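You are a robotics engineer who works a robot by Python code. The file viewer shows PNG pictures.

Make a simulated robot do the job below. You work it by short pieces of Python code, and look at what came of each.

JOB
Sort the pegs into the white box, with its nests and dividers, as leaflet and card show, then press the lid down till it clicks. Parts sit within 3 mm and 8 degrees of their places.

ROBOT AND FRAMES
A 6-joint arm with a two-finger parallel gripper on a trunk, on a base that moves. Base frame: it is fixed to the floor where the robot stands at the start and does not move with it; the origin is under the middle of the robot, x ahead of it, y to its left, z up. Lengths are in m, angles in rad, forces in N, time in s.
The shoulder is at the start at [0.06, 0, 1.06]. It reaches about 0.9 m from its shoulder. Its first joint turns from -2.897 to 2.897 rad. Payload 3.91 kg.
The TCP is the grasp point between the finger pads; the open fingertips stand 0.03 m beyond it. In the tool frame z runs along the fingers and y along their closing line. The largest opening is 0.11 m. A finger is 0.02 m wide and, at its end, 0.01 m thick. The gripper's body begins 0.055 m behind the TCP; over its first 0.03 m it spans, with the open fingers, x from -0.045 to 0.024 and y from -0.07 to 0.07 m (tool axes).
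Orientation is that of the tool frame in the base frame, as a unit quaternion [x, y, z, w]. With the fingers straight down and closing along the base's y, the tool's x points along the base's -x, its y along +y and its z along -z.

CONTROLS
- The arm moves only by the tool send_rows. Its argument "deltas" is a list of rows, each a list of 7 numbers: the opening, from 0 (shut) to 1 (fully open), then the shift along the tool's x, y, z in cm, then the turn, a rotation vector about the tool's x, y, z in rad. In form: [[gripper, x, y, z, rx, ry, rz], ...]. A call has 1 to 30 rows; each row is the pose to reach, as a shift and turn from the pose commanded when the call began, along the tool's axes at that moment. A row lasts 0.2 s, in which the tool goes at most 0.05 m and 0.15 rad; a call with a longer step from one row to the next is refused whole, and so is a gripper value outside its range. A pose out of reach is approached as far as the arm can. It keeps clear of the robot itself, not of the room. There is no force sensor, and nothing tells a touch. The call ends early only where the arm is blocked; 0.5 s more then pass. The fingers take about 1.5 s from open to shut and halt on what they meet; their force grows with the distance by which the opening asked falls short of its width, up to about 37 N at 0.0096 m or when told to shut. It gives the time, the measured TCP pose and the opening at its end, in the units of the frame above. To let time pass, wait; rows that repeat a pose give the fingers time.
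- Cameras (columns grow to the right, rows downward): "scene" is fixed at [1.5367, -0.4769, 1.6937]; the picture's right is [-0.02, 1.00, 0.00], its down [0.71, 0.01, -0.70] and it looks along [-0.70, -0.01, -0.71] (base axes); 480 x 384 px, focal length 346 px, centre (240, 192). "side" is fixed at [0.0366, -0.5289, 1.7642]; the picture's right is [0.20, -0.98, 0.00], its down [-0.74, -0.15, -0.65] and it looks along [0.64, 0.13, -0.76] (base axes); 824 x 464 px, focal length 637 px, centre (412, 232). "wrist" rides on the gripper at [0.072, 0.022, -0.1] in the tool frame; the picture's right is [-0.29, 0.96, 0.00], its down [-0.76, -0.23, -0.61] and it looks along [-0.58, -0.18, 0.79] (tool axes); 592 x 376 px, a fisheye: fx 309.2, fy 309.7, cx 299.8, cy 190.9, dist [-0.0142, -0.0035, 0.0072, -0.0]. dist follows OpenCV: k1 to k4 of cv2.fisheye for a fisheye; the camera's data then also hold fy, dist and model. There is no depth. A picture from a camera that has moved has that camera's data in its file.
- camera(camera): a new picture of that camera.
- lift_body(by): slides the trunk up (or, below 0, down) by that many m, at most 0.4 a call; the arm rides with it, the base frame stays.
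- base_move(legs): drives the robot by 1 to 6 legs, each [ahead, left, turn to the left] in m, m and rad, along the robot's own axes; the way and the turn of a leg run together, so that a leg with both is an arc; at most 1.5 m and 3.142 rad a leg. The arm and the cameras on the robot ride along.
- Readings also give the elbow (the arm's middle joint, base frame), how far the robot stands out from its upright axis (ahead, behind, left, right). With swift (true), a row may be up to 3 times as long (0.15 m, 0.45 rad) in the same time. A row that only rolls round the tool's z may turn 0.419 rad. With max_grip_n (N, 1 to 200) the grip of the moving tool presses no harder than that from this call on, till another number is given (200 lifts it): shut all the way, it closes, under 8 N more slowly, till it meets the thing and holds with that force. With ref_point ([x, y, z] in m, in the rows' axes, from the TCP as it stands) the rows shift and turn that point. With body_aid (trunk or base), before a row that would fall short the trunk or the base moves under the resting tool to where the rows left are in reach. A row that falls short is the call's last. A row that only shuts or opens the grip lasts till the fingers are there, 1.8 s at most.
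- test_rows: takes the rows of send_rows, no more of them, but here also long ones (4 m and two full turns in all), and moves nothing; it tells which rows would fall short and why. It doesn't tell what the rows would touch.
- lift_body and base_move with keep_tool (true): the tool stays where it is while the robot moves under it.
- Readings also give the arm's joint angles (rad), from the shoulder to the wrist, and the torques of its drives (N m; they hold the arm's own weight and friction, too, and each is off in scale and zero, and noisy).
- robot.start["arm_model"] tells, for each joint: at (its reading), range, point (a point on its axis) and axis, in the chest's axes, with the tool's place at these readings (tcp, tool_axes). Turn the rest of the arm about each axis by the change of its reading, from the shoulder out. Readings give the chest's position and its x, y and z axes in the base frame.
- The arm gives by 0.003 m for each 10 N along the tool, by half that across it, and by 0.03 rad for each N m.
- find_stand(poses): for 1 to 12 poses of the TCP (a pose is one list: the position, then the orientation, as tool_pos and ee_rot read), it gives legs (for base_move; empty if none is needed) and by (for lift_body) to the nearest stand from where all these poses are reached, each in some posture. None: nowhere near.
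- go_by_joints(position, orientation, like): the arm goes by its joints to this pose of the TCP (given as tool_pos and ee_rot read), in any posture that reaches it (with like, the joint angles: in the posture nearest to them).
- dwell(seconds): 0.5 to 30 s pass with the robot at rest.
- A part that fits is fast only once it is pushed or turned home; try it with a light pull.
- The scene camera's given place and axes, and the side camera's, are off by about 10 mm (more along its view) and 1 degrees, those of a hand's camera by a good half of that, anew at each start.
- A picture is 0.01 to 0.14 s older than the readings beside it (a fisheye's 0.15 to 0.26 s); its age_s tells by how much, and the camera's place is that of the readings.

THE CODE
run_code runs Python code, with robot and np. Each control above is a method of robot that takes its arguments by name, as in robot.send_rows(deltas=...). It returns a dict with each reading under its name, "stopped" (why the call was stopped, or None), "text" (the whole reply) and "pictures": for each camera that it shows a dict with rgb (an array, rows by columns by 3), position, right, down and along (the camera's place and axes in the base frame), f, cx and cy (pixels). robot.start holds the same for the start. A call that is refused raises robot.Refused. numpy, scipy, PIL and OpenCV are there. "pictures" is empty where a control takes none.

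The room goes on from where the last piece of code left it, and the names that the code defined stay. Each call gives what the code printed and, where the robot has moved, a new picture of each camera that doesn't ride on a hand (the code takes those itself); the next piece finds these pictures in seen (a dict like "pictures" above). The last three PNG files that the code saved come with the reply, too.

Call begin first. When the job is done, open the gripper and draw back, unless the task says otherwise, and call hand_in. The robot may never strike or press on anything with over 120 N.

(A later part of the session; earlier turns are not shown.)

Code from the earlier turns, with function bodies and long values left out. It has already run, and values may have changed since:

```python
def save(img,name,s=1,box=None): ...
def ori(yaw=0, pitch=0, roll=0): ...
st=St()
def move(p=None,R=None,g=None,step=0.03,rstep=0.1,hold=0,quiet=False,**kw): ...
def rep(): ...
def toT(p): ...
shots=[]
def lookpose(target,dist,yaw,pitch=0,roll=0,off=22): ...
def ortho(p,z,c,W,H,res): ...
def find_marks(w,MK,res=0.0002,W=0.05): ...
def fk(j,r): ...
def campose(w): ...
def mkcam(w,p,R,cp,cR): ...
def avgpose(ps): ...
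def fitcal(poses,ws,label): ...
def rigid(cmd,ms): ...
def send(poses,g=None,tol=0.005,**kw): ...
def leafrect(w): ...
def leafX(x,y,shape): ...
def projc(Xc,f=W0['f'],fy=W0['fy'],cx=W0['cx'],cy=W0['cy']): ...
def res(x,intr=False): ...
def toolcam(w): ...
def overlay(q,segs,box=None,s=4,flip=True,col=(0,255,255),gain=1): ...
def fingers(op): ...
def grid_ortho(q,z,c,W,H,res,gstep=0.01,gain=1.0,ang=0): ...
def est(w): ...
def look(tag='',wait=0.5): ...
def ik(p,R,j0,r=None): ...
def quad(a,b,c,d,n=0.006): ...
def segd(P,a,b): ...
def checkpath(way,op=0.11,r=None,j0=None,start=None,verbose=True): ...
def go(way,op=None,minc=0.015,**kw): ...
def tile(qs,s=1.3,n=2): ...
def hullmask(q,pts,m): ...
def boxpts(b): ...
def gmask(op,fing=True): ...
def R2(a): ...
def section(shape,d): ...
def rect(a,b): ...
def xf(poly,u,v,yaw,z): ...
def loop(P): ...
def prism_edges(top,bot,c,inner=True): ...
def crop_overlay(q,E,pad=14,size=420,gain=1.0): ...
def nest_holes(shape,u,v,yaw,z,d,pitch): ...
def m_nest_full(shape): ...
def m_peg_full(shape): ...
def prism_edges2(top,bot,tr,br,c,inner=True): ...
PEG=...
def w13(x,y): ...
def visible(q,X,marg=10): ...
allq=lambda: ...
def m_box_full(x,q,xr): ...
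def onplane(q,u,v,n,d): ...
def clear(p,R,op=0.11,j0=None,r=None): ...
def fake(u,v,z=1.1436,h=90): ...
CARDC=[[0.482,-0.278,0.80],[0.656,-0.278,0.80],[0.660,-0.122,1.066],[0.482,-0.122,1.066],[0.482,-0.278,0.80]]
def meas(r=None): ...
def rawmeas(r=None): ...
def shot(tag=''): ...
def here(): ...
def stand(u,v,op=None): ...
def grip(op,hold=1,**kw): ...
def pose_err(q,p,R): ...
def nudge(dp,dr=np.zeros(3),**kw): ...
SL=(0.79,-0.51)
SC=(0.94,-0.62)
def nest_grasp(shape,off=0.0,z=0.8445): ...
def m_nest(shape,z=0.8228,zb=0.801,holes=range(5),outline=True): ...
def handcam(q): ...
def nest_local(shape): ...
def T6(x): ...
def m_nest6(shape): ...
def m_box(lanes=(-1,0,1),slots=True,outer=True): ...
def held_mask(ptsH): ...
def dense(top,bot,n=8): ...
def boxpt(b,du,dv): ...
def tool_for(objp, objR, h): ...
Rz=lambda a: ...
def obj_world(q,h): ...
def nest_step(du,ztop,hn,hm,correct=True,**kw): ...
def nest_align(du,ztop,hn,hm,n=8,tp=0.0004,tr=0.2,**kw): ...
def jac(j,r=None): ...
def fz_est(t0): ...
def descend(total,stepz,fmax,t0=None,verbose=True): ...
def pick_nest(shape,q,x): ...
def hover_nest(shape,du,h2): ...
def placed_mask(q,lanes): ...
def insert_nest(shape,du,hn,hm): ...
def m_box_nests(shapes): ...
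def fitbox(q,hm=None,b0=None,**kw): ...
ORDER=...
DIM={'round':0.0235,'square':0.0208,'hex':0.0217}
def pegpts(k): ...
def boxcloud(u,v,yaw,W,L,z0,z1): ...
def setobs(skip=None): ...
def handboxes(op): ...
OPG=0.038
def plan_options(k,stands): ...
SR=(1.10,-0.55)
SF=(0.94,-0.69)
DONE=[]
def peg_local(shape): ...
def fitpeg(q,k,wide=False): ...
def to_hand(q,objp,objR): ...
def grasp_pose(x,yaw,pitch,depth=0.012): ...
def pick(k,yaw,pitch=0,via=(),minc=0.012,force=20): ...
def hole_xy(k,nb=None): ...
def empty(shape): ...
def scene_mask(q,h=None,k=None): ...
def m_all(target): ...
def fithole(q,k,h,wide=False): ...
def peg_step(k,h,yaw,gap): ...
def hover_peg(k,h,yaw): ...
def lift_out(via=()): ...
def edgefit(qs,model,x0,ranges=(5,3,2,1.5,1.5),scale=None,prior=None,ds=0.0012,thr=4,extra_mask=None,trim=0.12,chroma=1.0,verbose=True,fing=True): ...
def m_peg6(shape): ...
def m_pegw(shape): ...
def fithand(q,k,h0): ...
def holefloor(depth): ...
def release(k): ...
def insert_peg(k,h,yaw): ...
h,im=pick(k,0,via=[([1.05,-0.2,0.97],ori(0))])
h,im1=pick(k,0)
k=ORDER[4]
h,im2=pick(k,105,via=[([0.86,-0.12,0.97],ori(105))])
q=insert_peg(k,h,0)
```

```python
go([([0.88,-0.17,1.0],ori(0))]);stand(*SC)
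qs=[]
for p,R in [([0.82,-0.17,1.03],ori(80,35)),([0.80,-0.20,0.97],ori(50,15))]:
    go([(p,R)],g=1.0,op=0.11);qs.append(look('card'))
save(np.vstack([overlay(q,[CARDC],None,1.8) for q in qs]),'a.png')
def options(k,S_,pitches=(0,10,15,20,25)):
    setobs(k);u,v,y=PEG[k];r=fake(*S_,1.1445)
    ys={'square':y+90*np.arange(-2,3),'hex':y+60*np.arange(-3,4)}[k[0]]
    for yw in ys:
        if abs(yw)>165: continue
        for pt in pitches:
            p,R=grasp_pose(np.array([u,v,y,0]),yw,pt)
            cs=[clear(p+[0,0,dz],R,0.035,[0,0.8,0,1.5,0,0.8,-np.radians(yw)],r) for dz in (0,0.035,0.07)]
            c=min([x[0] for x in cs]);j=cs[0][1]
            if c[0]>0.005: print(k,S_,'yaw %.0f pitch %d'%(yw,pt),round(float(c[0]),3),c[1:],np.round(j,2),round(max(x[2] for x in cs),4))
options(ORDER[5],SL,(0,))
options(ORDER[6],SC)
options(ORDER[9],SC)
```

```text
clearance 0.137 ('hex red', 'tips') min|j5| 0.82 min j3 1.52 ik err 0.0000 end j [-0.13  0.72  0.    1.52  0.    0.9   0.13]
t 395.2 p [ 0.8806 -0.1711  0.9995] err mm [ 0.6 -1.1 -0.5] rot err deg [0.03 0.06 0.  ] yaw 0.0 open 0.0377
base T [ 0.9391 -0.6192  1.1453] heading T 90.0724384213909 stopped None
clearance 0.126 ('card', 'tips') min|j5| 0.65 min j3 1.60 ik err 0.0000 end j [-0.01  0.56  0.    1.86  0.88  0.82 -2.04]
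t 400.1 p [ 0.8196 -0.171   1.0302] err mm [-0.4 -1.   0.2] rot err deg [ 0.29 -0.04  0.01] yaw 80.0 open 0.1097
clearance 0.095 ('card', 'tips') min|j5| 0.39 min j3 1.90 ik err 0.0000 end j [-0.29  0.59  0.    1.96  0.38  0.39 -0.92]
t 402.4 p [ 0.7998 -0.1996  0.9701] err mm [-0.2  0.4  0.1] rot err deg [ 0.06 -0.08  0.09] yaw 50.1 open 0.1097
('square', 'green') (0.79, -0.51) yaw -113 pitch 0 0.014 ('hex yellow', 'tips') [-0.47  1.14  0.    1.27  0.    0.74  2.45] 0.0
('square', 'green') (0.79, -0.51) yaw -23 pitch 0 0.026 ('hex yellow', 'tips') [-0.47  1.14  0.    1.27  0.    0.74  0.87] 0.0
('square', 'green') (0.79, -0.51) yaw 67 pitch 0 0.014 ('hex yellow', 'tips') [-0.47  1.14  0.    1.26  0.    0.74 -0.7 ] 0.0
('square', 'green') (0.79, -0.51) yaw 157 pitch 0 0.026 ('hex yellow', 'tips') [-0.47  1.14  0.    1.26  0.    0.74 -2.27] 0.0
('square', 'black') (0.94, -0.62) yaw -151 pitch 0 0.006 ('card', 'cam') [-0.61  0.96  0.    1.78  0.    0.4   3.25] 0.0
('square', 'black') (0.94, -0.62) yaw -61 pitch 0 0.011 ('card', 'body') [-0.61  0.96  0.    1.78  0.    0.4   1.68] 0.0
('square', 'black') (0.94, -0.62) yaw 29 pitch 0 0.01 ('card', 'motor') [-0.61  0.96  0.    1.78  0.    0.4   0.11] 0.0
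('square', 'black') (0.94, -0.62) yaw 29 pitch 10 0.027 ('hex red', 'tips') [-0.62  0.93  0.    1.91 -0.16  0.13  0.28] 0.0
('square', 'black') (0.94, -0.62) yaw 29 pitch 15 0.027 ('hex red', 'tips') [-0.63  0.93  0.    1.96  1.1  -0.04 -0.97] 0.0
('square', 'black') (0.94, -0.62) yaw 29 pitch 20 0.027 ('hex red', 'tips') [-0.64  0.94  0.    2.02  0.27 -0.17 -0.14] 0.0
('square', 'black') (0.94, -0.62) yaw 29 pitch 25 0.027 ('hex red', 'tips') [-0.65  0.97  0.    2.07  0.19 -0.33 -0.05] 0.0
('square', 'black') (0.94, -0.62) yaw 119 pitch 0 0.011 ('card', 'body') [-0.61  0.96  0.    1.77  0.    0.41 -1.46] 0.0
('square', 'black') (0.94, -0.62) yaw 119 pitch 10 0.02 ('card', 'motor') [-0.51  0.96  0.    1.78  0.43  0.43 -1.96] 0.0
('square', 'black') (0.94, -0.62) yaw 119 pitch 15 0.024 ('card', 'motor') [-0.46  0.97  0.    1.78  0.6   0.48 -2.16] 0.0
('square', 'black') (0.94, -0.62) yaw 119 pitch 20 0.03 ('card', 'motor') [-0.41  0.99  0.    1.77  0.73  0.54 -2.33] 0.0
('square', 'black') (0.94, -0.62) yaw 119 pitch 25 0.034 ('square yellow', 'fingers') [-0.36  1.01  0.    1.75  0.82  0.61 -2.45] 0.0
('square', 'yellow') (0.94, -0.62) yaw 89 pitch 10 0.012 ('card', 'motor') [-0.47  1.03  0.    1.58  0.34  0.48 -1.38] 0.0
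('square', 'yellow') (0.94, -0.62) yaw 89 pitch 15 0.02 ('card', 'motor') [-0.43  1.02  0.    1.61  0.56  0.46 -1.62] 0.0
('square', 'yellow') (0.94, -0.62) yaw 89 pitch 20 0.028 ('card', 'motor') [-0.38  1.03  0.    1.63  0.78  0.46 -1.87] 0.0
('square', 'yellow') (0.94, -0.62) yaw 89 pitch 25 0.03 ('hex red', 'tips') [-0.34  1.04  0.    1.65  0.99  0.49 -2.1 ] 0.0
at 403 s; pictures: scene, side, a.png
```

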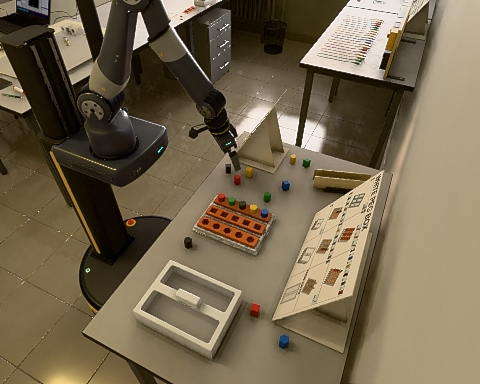

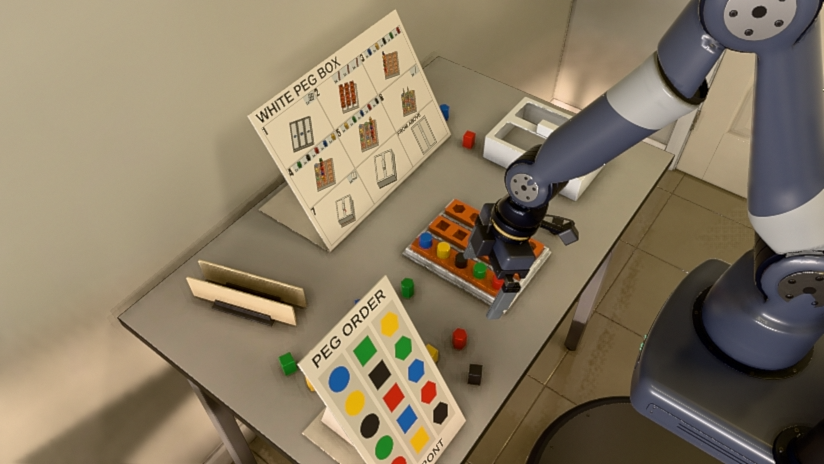

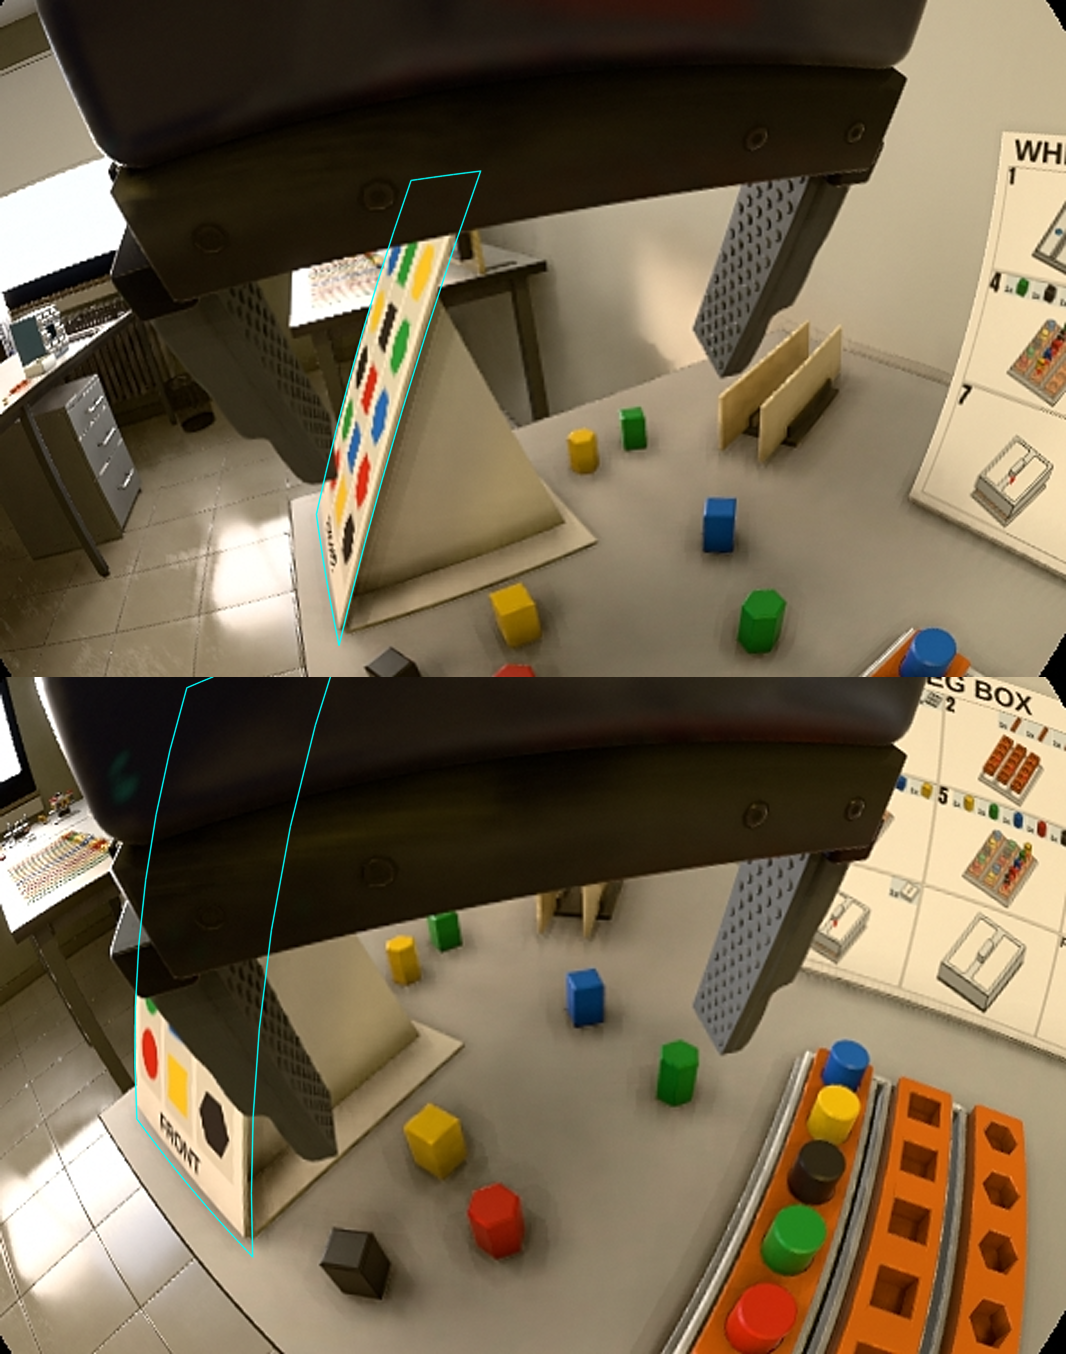

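```python
go([([0.95,-0.17,0.99],ori(0))],g=0.035/0.11)
stand(*SL)
OPG=0.036
k=ORDER[5]
via=[([0.78,0.01,0.97],ori(-10)),([0.62,0.04,0.97],ori(-23))]
h,im=pick(k,-23,via=via);save(im,'a.png')
lift_out(via[::-1]+[([0.82,-0.05,0.97],ori(0))])
stand(*SC)
q=insert_peg(k,h,0);save(q['rgb'][::-1,::-1],'b.png',2)
```

```text
clearance 0.107 ('card', 'tips') min|j5| 0.43 min j3 1.79 ik err 0.0000 end j [ 0.03  0.61  0.    1.79  0.    0.75 -0.03]
t 405.3 p [ 0.9504 -0.1708  0.9897] err mm [ 0.4 -0.8 -0.3] rot err deg [0.1  0.2  0.13] yaw 0.1 open 0.0508
base T [ 0.7891 -0.5105  1.1433] heading T 90.07763852506801 stopped None
clearance 0.026 ('hex yellow', 'tips') min|j5| 0.74 min j3 1.27 ik err 0.0000 end j [-0.47  1.13  0.    1.27  0.    0.74  0.87]
fit [  0.5506   0.0167 -25.294   -0.0001] n 142 med 0.33 inl 0.80
fit [  0.5507   0.0167 -24.6382  -0.0001] n 136 med 0.21 inl 0.91
fit [  0.5506   0.0162 -24.2013  -0.0003] n 137 med 0.24 inl 0.90
before closing, peg in hand [-0.0011 -0.0009 -0.0174 -0.0373 -0.0116  0.9213]
opening 0.0199
fit [-0.0003 -0.0013 -0.0175  0.1676 -0.0075  0.0137] n 82 med 0.37 inl 0.82
clearance 0.037 ('hex yellow', 'tips') min|j5| 0.72 min j3 1.28 ik err 0.0000 end j [ 0.08  0.67  0.    1.75  0.    0.72 -0.08]
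t 423.2 p [ 0.8203 -0.0503  0.9704] err mm [ 0.3 -0.3  0.4] rot err deg [ 0.12  0.21 -0.13] yaw -0.1 open 0.0199
base T [ 0.9389 -0.6208  1.1442] heading T 89.88276039285314 stopped None
clearance 0.128 ('hex green', 'tips') min|j5| 0.74 min j3 1.22 ik err 0.0000 end j [ 0.01  1.05  0.    1.22  0.    0.87 -0.01]
t 427.2 p [ 0.9448 -0.0227  0.9061] err mm [ 0.4  0.9 -0.7] rot err deg [ 0.17  0.16 -0.12] yaw -0.4 open 0.0199
fit [-0.0004 -0.0016 -0.0175  0.2876 -0.0035  0.0074] n 80 med 0.24 inl 0.86
   bottom - hole mm [ 1.47  1.17 23.9 ] rot [ 0.16  0.18 -0.16] nest shift [-1.18 -0.41  0.08  0.03 -0.25  0.  ] n 265 med 0.19 inl 0.93
   bottom - hole mm [ 0.05 -0.35  3.54] rot [ 0.23  0.18 -0.09] nest shift [-0.68  0.32  0.02  0.09 -0.3   0.11] n 236 med 0.19 inl 0.93
   bottom - hole mm [  0.37  -0.04 -13.  ] rot [-0.22  0.09 -0.15] nest shift [-1.13 -0.66  0.03 -0.09 -0.21  0.31] n 235 med 0.19 inl 0.91
   force 6.6
clearance 0.123 ('hex green', 'tips') min|j5| 0.88 min j3 1.23 ik err 0.0000 end j [ 0.    0.95  0.    1.23 -0.    0.97 -0.  ]
t 438.9 p [ 0.9438 -0.0246  0.9606] err mm [ 0.7 -0.2  0.6] rot err deg [ 0.12 -0.   -0.22] yaw -0.4 open 0.0361
at 439 s; pictures: scene, side, a.png, b.png
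```

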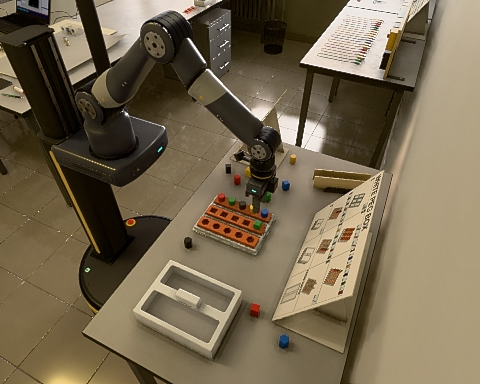

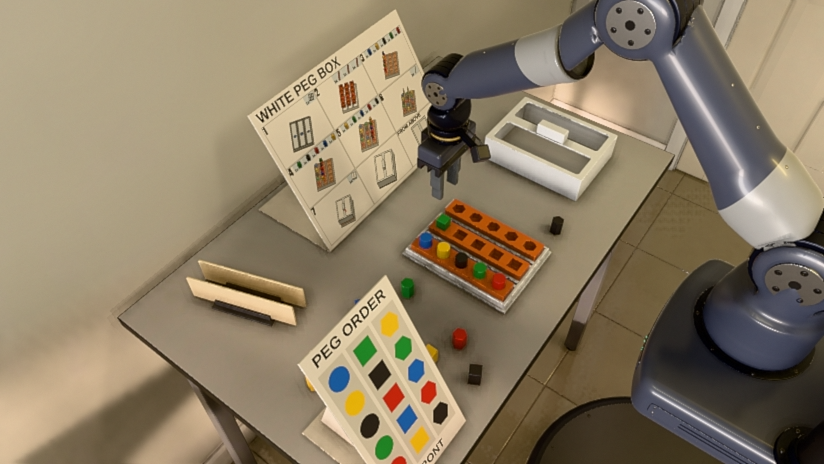

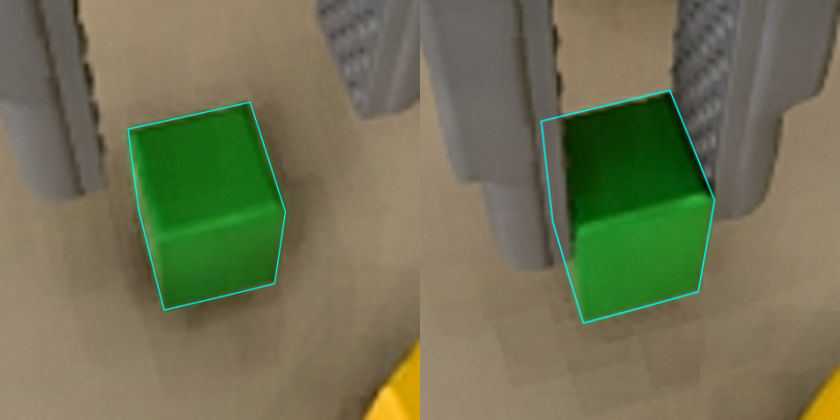

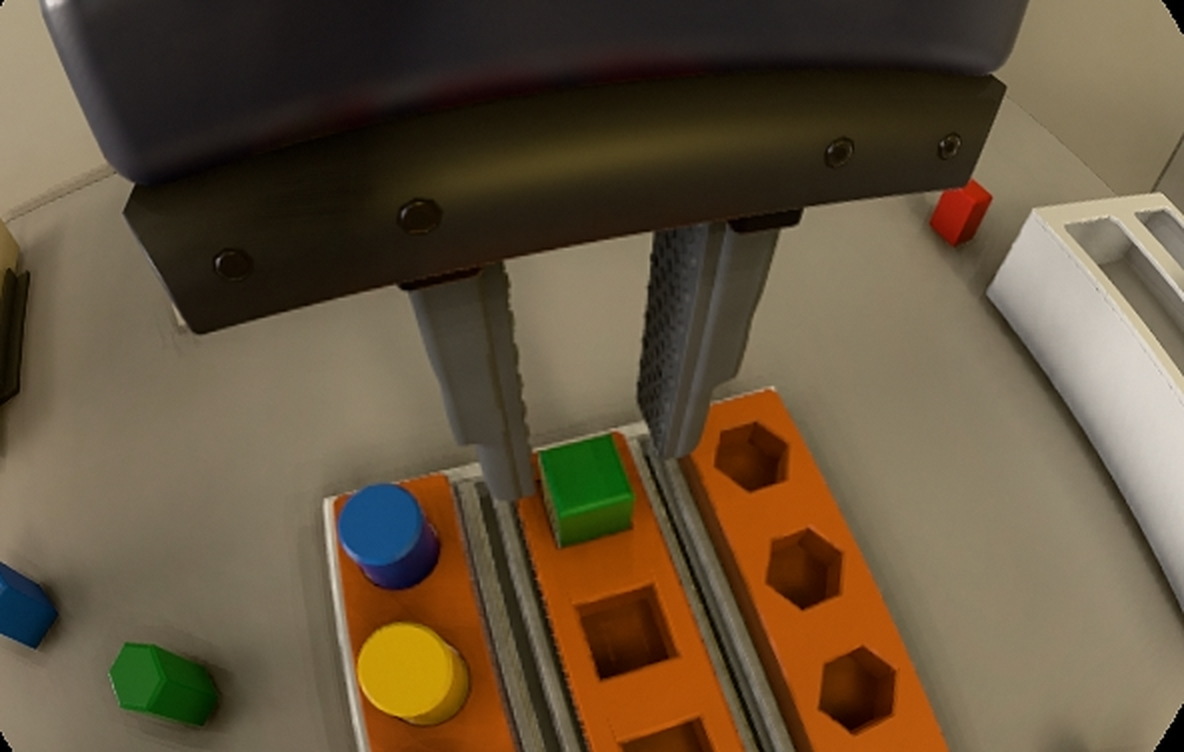

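```python
SB=(0.94,-0.76)
go([([0.93,-0.10,0.97],ori(0))]);stand(*SB)
k=ORDER[6]
via=[([0.82,-0.24,0.97],ori(28.7,14))]
h,im=pick(k,28.7,14,via=via,minc=0.018);save(im,'a.png')
lift_out(via+[([0.93,-0.12,0.96],ori(0,14))])
q=insert_peg(k,h,0);save(q['rgb'][::-1,::-1],'b.png',2)
```

```text
clearance 0.144 ('hex green', 'tips') min|j5| 0.83 min j3 1.31 ik err 0.0000 end j [-0.02  0.78  0.    1.54  0.    0.83  0.02]
t 439.9 p [ 0.9297 -0.1007  0.9708] err mm [-0.3 -0.7  0.8] rot err deg [ 0.06 -0.18  0.04] yaw 0.0 open 0.0361
base T [ 0.9397 -0.7594  1.1443] heading T 89.88276039285314 stopped None
clearance 0.027 ('hex red', 'tips') min|j5| 0.31 min j3 1.54 ik err 0.0000 end j [-0.45  1.04  0.    1.54  0.04  0.31 -0.1 ]
fit [ 0.7189 -0.2433 21.7004 -0.0001] n 133 med 0.36 inl 0.64
fit [ 0.7186 -0.2434 21.385  -0.0001] n 119 med 0.37 inl 0.65
fit [ 0.7184 -0.2431 28.4809 -0.0003] n 139 med 0.20 inl 0.98
before closing, peg in hand [ -0.0013   0.0004  -0.0203 -14.1375   0.5479   6.8694]
opening 0.0197
fit [ -0.      -0.0005  -0.0203 -14.1074  -0.0105   0.057 ] n 87 med 0.17 inl 0.86
clearance 0.039 ('card', 'tips') min|j5| 0.38 min j3 1.26 ik err 0.0000 end j [-0.02  0.94  0.    1.26 -0.    0.69  0.02]
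t 457.0 p [ 0.9302 -0.1184  0.9593] err mm [ 0.2  1.6 -0.7] rot err deg [-0.08 -0.18  0.26] yaw 0.3 open 0.0197
clearance 0.127 ('hex green', 'tips') min|j5| 0.72 min j3 1.03 ik err 0.0000 end j [ 0.    1.14  0.    1.03  0.    0.73 -0.  ]
t 458.8 p [ 0.943  -0.069   0.9079] err mm [-1.   0.3 -1.1] rot err deg [-0.2  -0.01  0.03] yaw -0.3 open 0.0197
fit [  0.0001  -0.0005  -0.0203 -14.0429  -0.0114   0.0726] n 94 med 0.19 inl 0.82
   bottom - hole mm [ 0.74  0.66 22.95] rot [-0.15  0.   -0.01] nest shift [-1.38 -0.28  0.06 -0.07 -0.31  0.18] n 271 med 0.16 inl 0.93
   bottom - hole mm [0.3  0.33 3.73] rot [-0.09 -0.06  0.04] nest shift [-1.15 -0.17  0.1   0.08 -0.24  0.31] n 260 med 0.17 inl 0.92
   bottom - hole mm [  0.67   0.34 -13.94] rot [-0.09  0.02 -0.03] nest shift [-1.34 -0.26  0.09  0.55 -0.06  0.79] n 249 med 0.16 inl 0.92
   force 6.6
clearance 0.123 ('hex green', 'tips') min|j5| 0.72 min j3 1.03 ik err 0.0000 end j [ 0.    1.05  0.    1.04  0.    0.8  -0.  ]
t 470.6 p [ 0.9435 -0.0697  0.9602] err mm [0.2 0.3 0.2] rot err deg [-0.21  0.05  0.06] yaw -0.2 open 0.0361
at 471 s; pictures: scene, side, a.png, b.png
```

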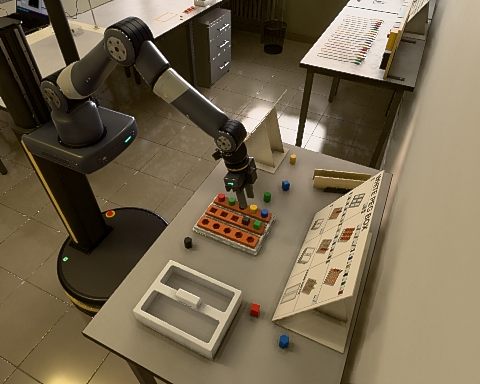

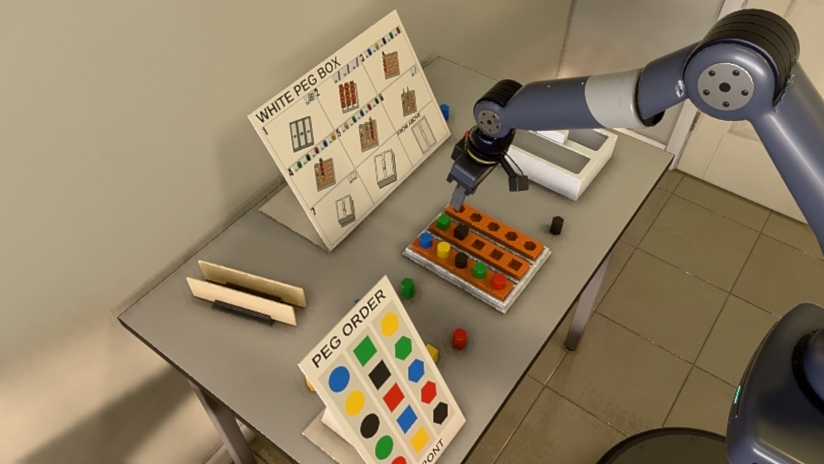

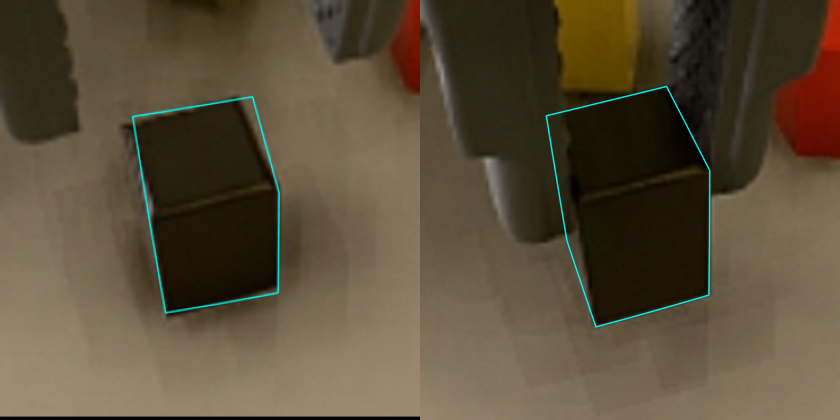

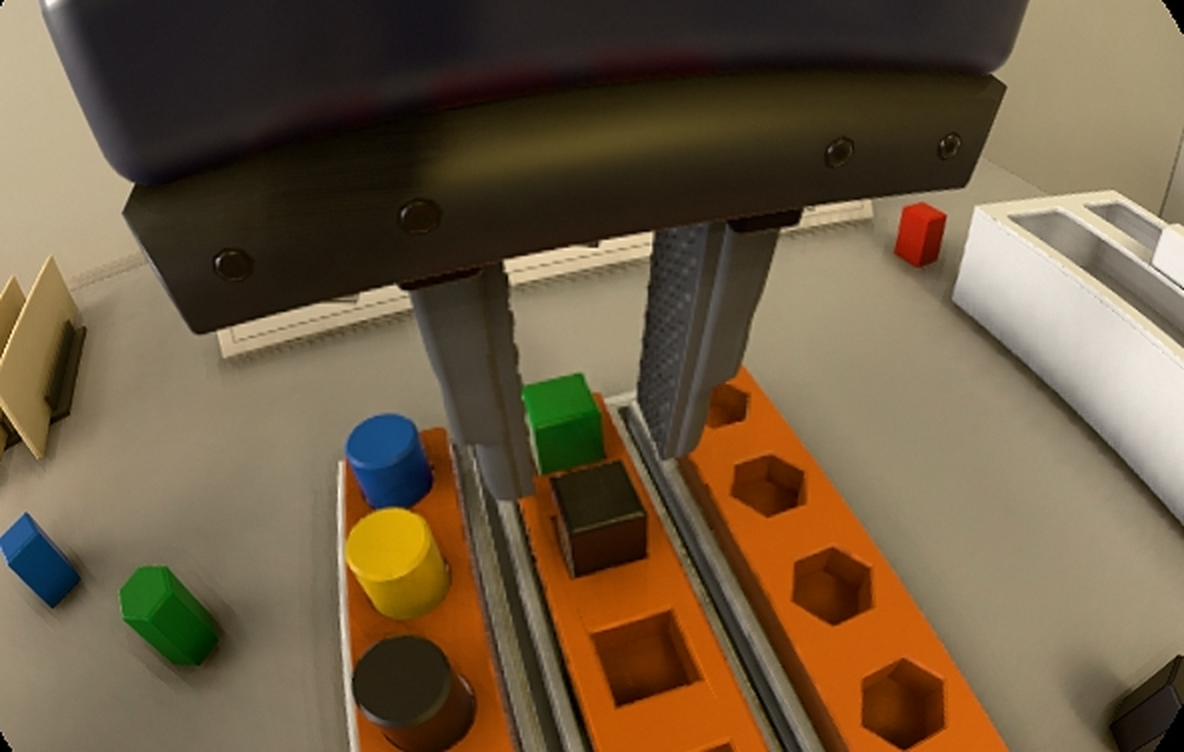

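```python
def fitpeg(q,k,wide=False):
    best=None
    for dy in ([0] if k[0]=='round' else [0,-7,7]):
        for rg in ([(9,6,4,2.5,1.5,1.5),(4,2.5,1.5,1.5)] if wide else [(4,2.5,1.5,1.5)]):
            x=edgefit([q],m_pegw(k[0]),[PEG[k][0],PEG[k][1],PEG[k][2]+dy,0],scale=[1e-3,1e-3,2,1e-3],ranges=rg,prior=[0.02,0.02,0.05 if k[0]=='round' else 30,0.0002],ds=0.001,verbose=False)
            s=edgefit.q[0]*edgefit.q[2]
            if best is None or s>best[0]: best=(s,x,edgefit.q)
    print('peg',np.round(best[1],4),'n %d med %.2f inl %.2f'%best[2])
    assert best[2][0]>25 and best[2][2]>0.55,'bad peg fit'
    return best[1]
go([([0.96,-0.20,0.98],ori(0))]);stand(*SR)
k=ORDER[7]
h,im1=pick(k,8.3,via=[([1.18,0.05,0.97],ori(8))])
lift_out([([1.10,-0.03,0.97],ori(0))])
q=insert_peg(k,h,0)
go([([1.02,-0.10,0.98],ori(0))]);stand(*SC)
k=ORDER[8]
via=[([0.80,-0.05,0.97],ori(44))]
h,im2=pick(k,44.5,via=via);save(np.hstack([im1,im2]),'a.png')
lift_out(via)
q=insert_peg(k,h,0);save(q['rgb'][::-1,::-1],'b.png',2)
```

```text
clearance 0.143 ('hex black', 'tips') min|j5| 0.82 min j3 1.09 ik err 0.0000 end j [ 0.04  0.83  0.    1.39  0.    0.92 -0.04]
t 472.2 p [ 0.9602 -0.1999  0.9802] err mm [0.2 0.1 0.2] rot err deg [ 0.17 -0.04 -0.16] yaw -0.2 open 0.0361
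base T [ 1.1011 -0.5481  1.1452] heading T 89.79829779463104 stopped None
clearance 0.032 ('lid', 'fingers') min|j5| 0.89 min j3 1.02 ik err 0.0000 end j [ 0.16  1.24  0.    1.02 -0.    0.89 -0.31]
peg [ 1.196   0.0797  8.0411 -0.0001] n 144 med 0.22 inl 0.97
peg [ 1.1962  0.0796  7.9941 -0.0001] n 141 med 0.25 inl 0.92
peg [ 1.1963  0.08    8.3522 -0.0001] n 136 med 0.25 inl 0.91
before closing, peg in hand [-0.0006 -0.0007 -0.0184 -0.2523  0.1756  0.2067]
opening 0.02
fit [-0.0004 -0.0004 -0.0184 -0.0301 -0.0008 -0.001 ] n 86 med 0.31 inl 0.87
clearance 0.032 ('lid', 'tips') min|j5| 0.82 min j3 1.04 ik err 0.0000 end j [-0.    0.77  0.    1.55  0.    0.82 -0.  ]
t 484.9 p [ 1.0983 -0.0293  0.9698] err mm [-1.7  0.7 -0.2] rot err deg [ 0.2  -0.15 -0.09] yaw -0.1 open 0.02
clearance 0.110 ('lid', 'tips') min|j5| 0.59 min j3 1.58 ik err 0.0000 end j [-0.39  0.84  0.    1.71  0.    0.59  0.39]
t 487.9 p [ 0.943  -0.1033  0.9097] err mm [-1.2  1.3  2. ] rot err deg [ 0.27 -0.22  0.27] yaw 0.0 open 0.02
fit [-0.0004 -0.0006 -0.0184  0.0285  0.0011 -0.0089] n 82 med 0.31 inl 0.79
   bottom - hole mm [ 0.02  1.74 25.07] rot [ 0.28 -0.21  0.14] nest shift [-0.94 -0.3   0.1   0.88 -0.19  0.74] n 284 med 0.18 inl 0.94
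   bottom - hole mm [-0.11  0.31  2.53] rot [-0.06  0.19 -0.36] nest shift [-0.82 -0.64  0.02  0.33 -0.07  0.86] n 244 med 0.19 inl 0.94
   bottom - hole mm [  0.21  -0.19 -12.87] rot [-0.06  0.22 -0.33] nest shift [-0.88 -0.58 -0.03  0.46 -0.07  0.67] n 238 med 0.22 inl 0.91
   force 11.9
clearance 0.130 ('hex green', 'tips') min|j5| 0.60 min j3 1.71 ik err 0.0000 end j [-0.39  0.72  0.    1.71  0.01  0.71  0.38]
t 499.6 p [ 0.9435 -0.1055  0.9613] err mm [-0.8  0.3  1.3] rot err deg [-0.03 -0.19 -0.25] yaw -0.6 open 0.0364
clearance 0.143 ('hex black', 'tips') min|j5| 0.72 min j3 1.73 ik err 0.0000 end j [-0.2   0.64  0.    1.76  0.    0.74  0.2 ]
t 501.3 p [ 1.0188 -0.1004  0.9807] err mm [-1.2 -0.4  0.7] rot err deg [-0.17  0.01 -0.01] yaw -0.0 open 0.0364
base T [ 0.9401 -0.619   1.1446] heading T 89.79310923795711 stopped None
clearance 0.054 ('card', 'forearm') min|j5| 0.77 min j3 0.93 ik err 0.0000 end j [-0.4   1.27  0.    0.93  0.    0.94 -0.38]
peg [ 0.7084 -0.0141 45.767  -0.0001] n 144 med 0.17 inl 0.94
peg [ 0.7086 -0.0146 45.5732 -0.0002] n 141 med 0.18 inl 0.92
peg [ 0.7075 -0.0145 44.869  -0.0002] n 130 med 0.20 inl 0.91
before closing, peg in hand [-0.0001  0.0001 -0.0187 -0.1611 -0.3276 -0.8176]
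opening 0.0204
fit [-0.0002  0.0004 -0.0187  0.0268 -0.0077  0.0195] n 79 med 0.31 inl 0.89
clearance 0.057 ('card', 'body') min|j5| 0.97 min j3 0.95 ik err 0.0000 end j [-0.27  0.91  0.    1.26  0.    0.97 -0.5 ]
t 515.8 p [ 0.7996 -0.05    0.9688] err mm [-0.4 -0.  -1.2] rot err deg [-0.09  0.19  0.27] yaw 44.3 open 0.0204
clearance 0.103 ('hex green', 'tips') min|j5| 0.59 min j3 1.32 ik err 0.0000 end j [ 0.    0.84  0.    1.7   0.    0.59 -0.01]
t 518.7 p [ 0.9437 -0.1444  0.9091] err mm [-0.2  0.9  1. ] rot err deg [0.17 0.04 0.18] yaw -0.1 open 0.0204
fit [-0.0002  0.0003 -0.0187  0.1517 -0.0087  0.026 ] n 79 med 0.19 inl 0.92
   bottom - hole mm [ 1.05  0.8  23.76] rot [0.19 0.05 0.19] nest shift [-1.32 -0.35 -0.01  0.64  0.04  0.48] n 210 med 0.19 inl 0.91
   bottom - hole mm [ 0.83 -0.2   2.83] rot [ 0.09  0.01 -0.29] nest shift [-1.87  0.08  0.16  0.65  0.1   0.4 ] n 164 med 0.15 inl 0.93
   bottom - hole mm [-0.22 -0.79  3.28] rot [ 0.03  0.01 -0.12] nest shift [-1.5  -0.77 -0.04  0.41  0.08  0.48] n 166 med 0.18 inl 0.92
   bottom - hole mm [-0.48  0.05  2.5 ] rot [ 0.1   0.01 -0.15] nest shift [-1.16 -0.28 -0.01  0.58  0.06  0.46] n 166 med 0.18 inl 0.93
   bottom - hole mm [  0.04   0.42 -13.41] rot [ 0.09  0.1  -0.11] nest shift [-1.22  0.08 -0.07  0.51  0.18  0.26] n 168 med 0.20 inl 0.91
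   force 8.2
clearance 0.123 ('hex black', 'tips') min|j5| 0.60 min j3 1.70 ik err 0.0000 end j [ 0.    0.72  0.    1.71  0.    0.72 -0.  ]
t 533.2 p [ 0.9417 -0.1462  0.9613] err mm [-1.  -0.9  1.3] rot err deg [ 0.16  0.01 -0.17] yaw -0.4 open 0.0362
at 533 s; pictures: scene, side, a.png, b.png
```

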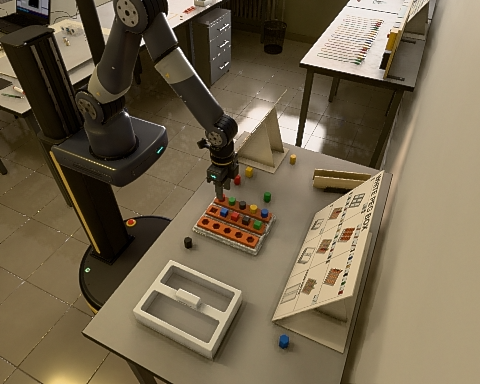

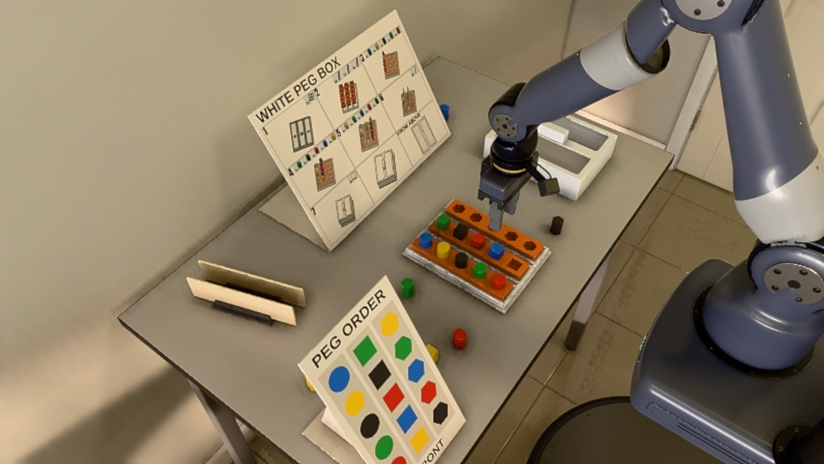

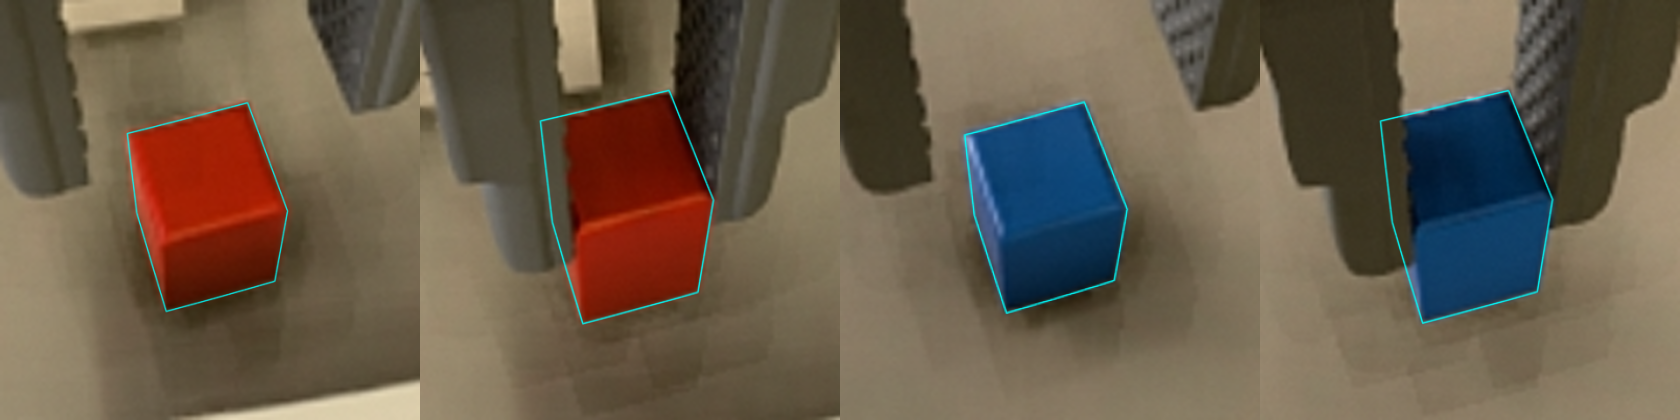

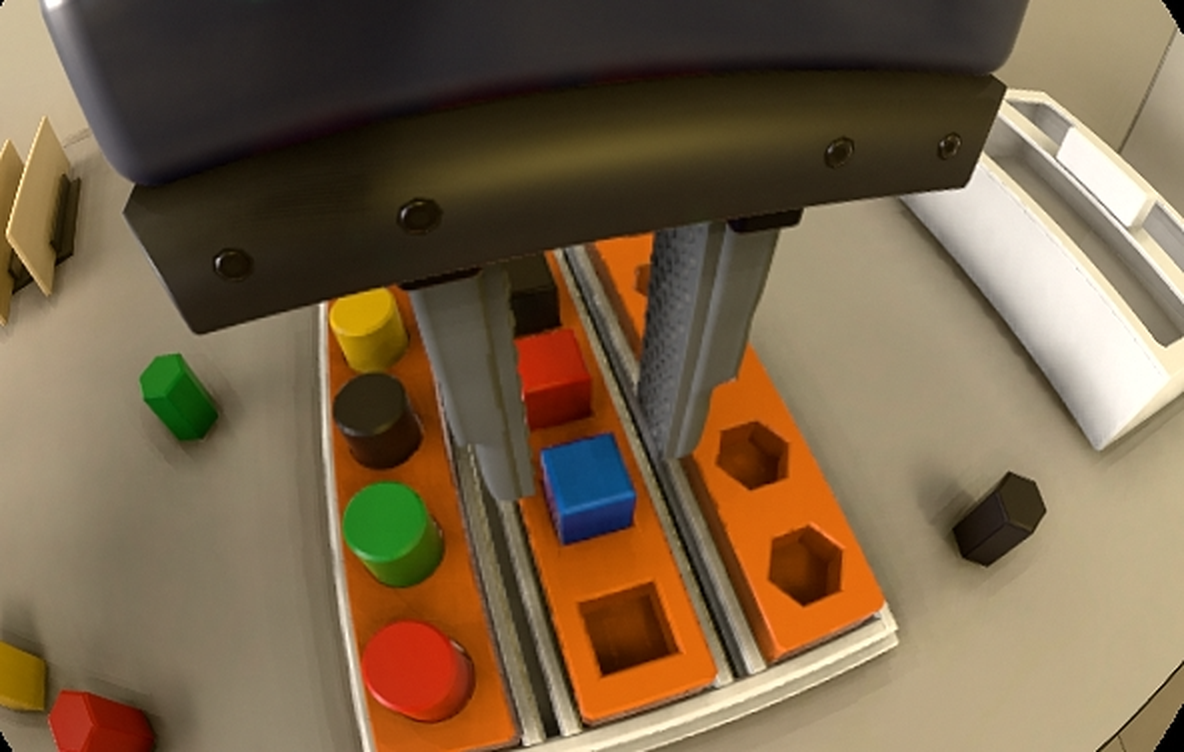

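```python
k=ORDER[9]
via=[([0.90,-0.14,0.97],ori(89,0)),([0.82,-0.16,0.96],ori(89,20))]
h,im=pick(k,89,20,via=via,minc=0.018);save(im,'a.png')
lift_out(via[::-1][:1]+[([0.92,-0.06,0.97],ori(89,20)),([0.94,-0.02,0.97],ori(0,20))])
stand(0.94,-0.80)
q=insert_peg(k,h,0);save(q['rgb'][::-1,::-1],'b.png',2)
```

```text
clearance 0.028 ('card', 'motor') min|j5| 0.46 min j3 1.63 ik err 0.0000 end j [-0.39  1.03  0.    1.63  0.79  0.46 -1.88]
peg [ 0.7002 -0.1636 -0.5439  0.0001] n 144 med 0.19 inl 0.98
peg [ 0.7004 -0.164  -1.1629  0.0001] n 139 med 0.17 inl 0.93
peg [ 0.6995 -0.1636 -0.3703  0.0004] n 135 med 0.25 inl 0.84
before closing, peg in hand [ -0.0008   0.002   -0.0221 -20.2861  -0.033    0.5444]
opening 0.0197
fit [ -0.0001   0.0017  -0.022  -20.3503  -0.0081   0.0601] n 98 med 0.19 inl 0.86
clearance 0.029 ('card', 'motor') min|j5| 0.46 min j3 1.38 ik err 0.0000 end j [-0.    0.82  0.    1.51  0.    0.46 -0.01]
t 553.8 p [ 0.9386 -0.02    0.9707] err mm [-1.4  0.   0.7] rot err deg [0.17 0.01 0.07] yaw 0.1 open 0.0197
base T [ 0.9409 -0.8006  1.1437] heading T 89.86995353889216 stopped None
clearance 0.118 ('hex black', 'tips') min|j5| 0.35 min j3 1.48 ik err 0.0000 end j [ 0.    0.96  0.    1.48  0.    0.35 -0.  ]
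t 556.9 p [ 0.9423 -0.1937  0.9117] err mm [-1.2  0.5  2.4] rot err deg [0.2  0.17 0.09] yaw -0.2 open 0.0197
fit [ -0.0001   0.0017  -0.022  -20.4177  -0.0027   0.081 ] n 99 med 0.21 inl 0.89
   bottom - hole mm [ 0.02  0.04 26.2 ] rot [ 0.21  0.21 -0.01] nest shift [-1.07  0.92  0.02  0.84  0.11  0.2 ] n 159 med 0.23 inl 0.90
   bottom - hole mm [-0.35  0.68  2.29] rot [-0.4  -0.07 -0.02] nest shift [-0.71  0.03  0.07  0.15 -0.2   0.11] n 110 med 0.15 inl 1.00
   bottom - hole mm [ 0.01 -0.28  2.34] rot [ 0.03  0.12 -0.02] nest shift [-0.2   0.65  0.04  0.43 -0.07  0.12] n 108 med 0.18 inl 0.98
early contact 6.477184711865241 0.006
Traceback (most recent call last):
  File "code51", line 7, in <module>
    q=insert_peg(k,h,0);save(q['rgb'][::-1,::-1],'b.png',2)
  File "code45", line 7, in insert_peg
    print('early contact',f,d);raise RuntimeError('early contact')
                               ^^^^^^^^^^^^^^^^^^^^^^^^^^^^^^^^^^^
RuntimeError: early contact
at 562 s; pictures: scene, side, a.png
```

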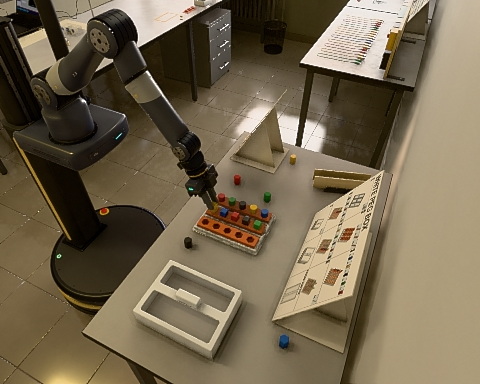

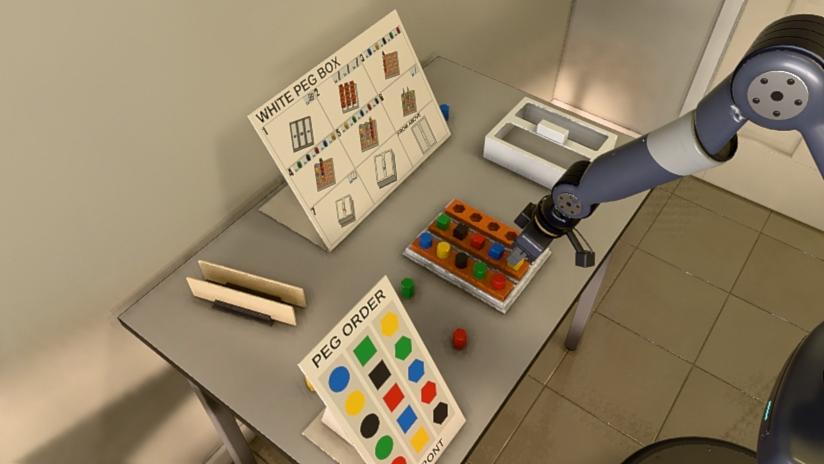

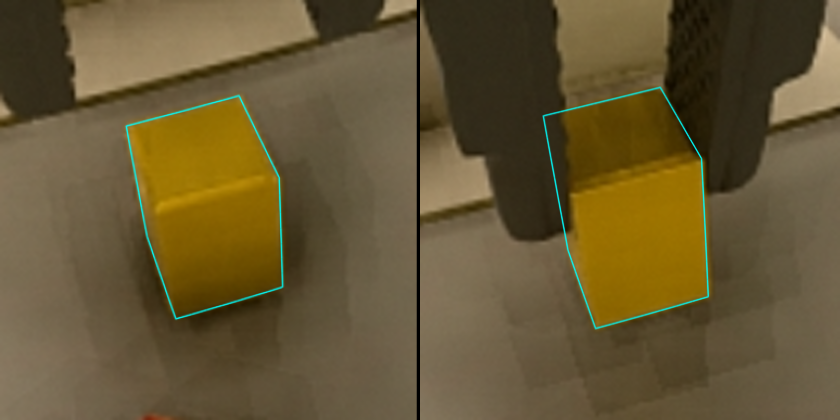

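```python
q,e,dp,dr,x=peg_step(k,h,0,0.0);h2=fithand(q,k,h);rep();print(st.r['joint torques'])
for w in shots[-4:]: print(w['rd']['joint torques'],w['ep'])
E=m_all(k[0])(x,q,x)
qp=shots[-2]['q']
save(np.hstack([overlay(q_,[],(235,70,360,210),6,gain=1.3) for q_ in (qp,q)]),'a.png')
save(overlay(q,E,None,2.5),'b.png')
```

```text
bottom - hole mm [ 0.02 -0.3  -3.15] rot [-0.02  0.19 -0.07] nest shift [-0.49 -0.23  0.09 -0.02 -0.19 -0.  ] n 86 med 0.16 inl 0.95
fit [ -0.       0.0022  -0.022  -20.301   -0.0052   0.0952] n 98 med 0.44 inl 0.74
t 562.3 p [ 0.9432 -0.1948  0.8823] err mm [-0.2 -0.4  1.8] rot err deg [-0.04  0.33  0.02] yaw -0.3 open 0.0197
[0.65, -28.93, -0.87, -7.13, 0.22, -0.36, 0.01]
[0.3, -28.69, -0.85, -7.19, 0.19, -0.47, 0.03] [ 0.9427 -0.1934  0.9124]
[0.18, -28.88, -0.92, -6.55, 0.22, -0.57, 0.01] [ 0.9425 -0.1931  0.8879]
[0.3, -29.16, -0.89, -6.86, 0.16, -0.46, 0.05] [ 0.9435 -0.1938  0.8881]
[0.65, -28.93, -0.87, -7.13, 0.22, -0.36, 0.01] [ 0.9433 -0.1947  0.8822]
at 562 s; pictures: scene, side, a.png, b.png
```

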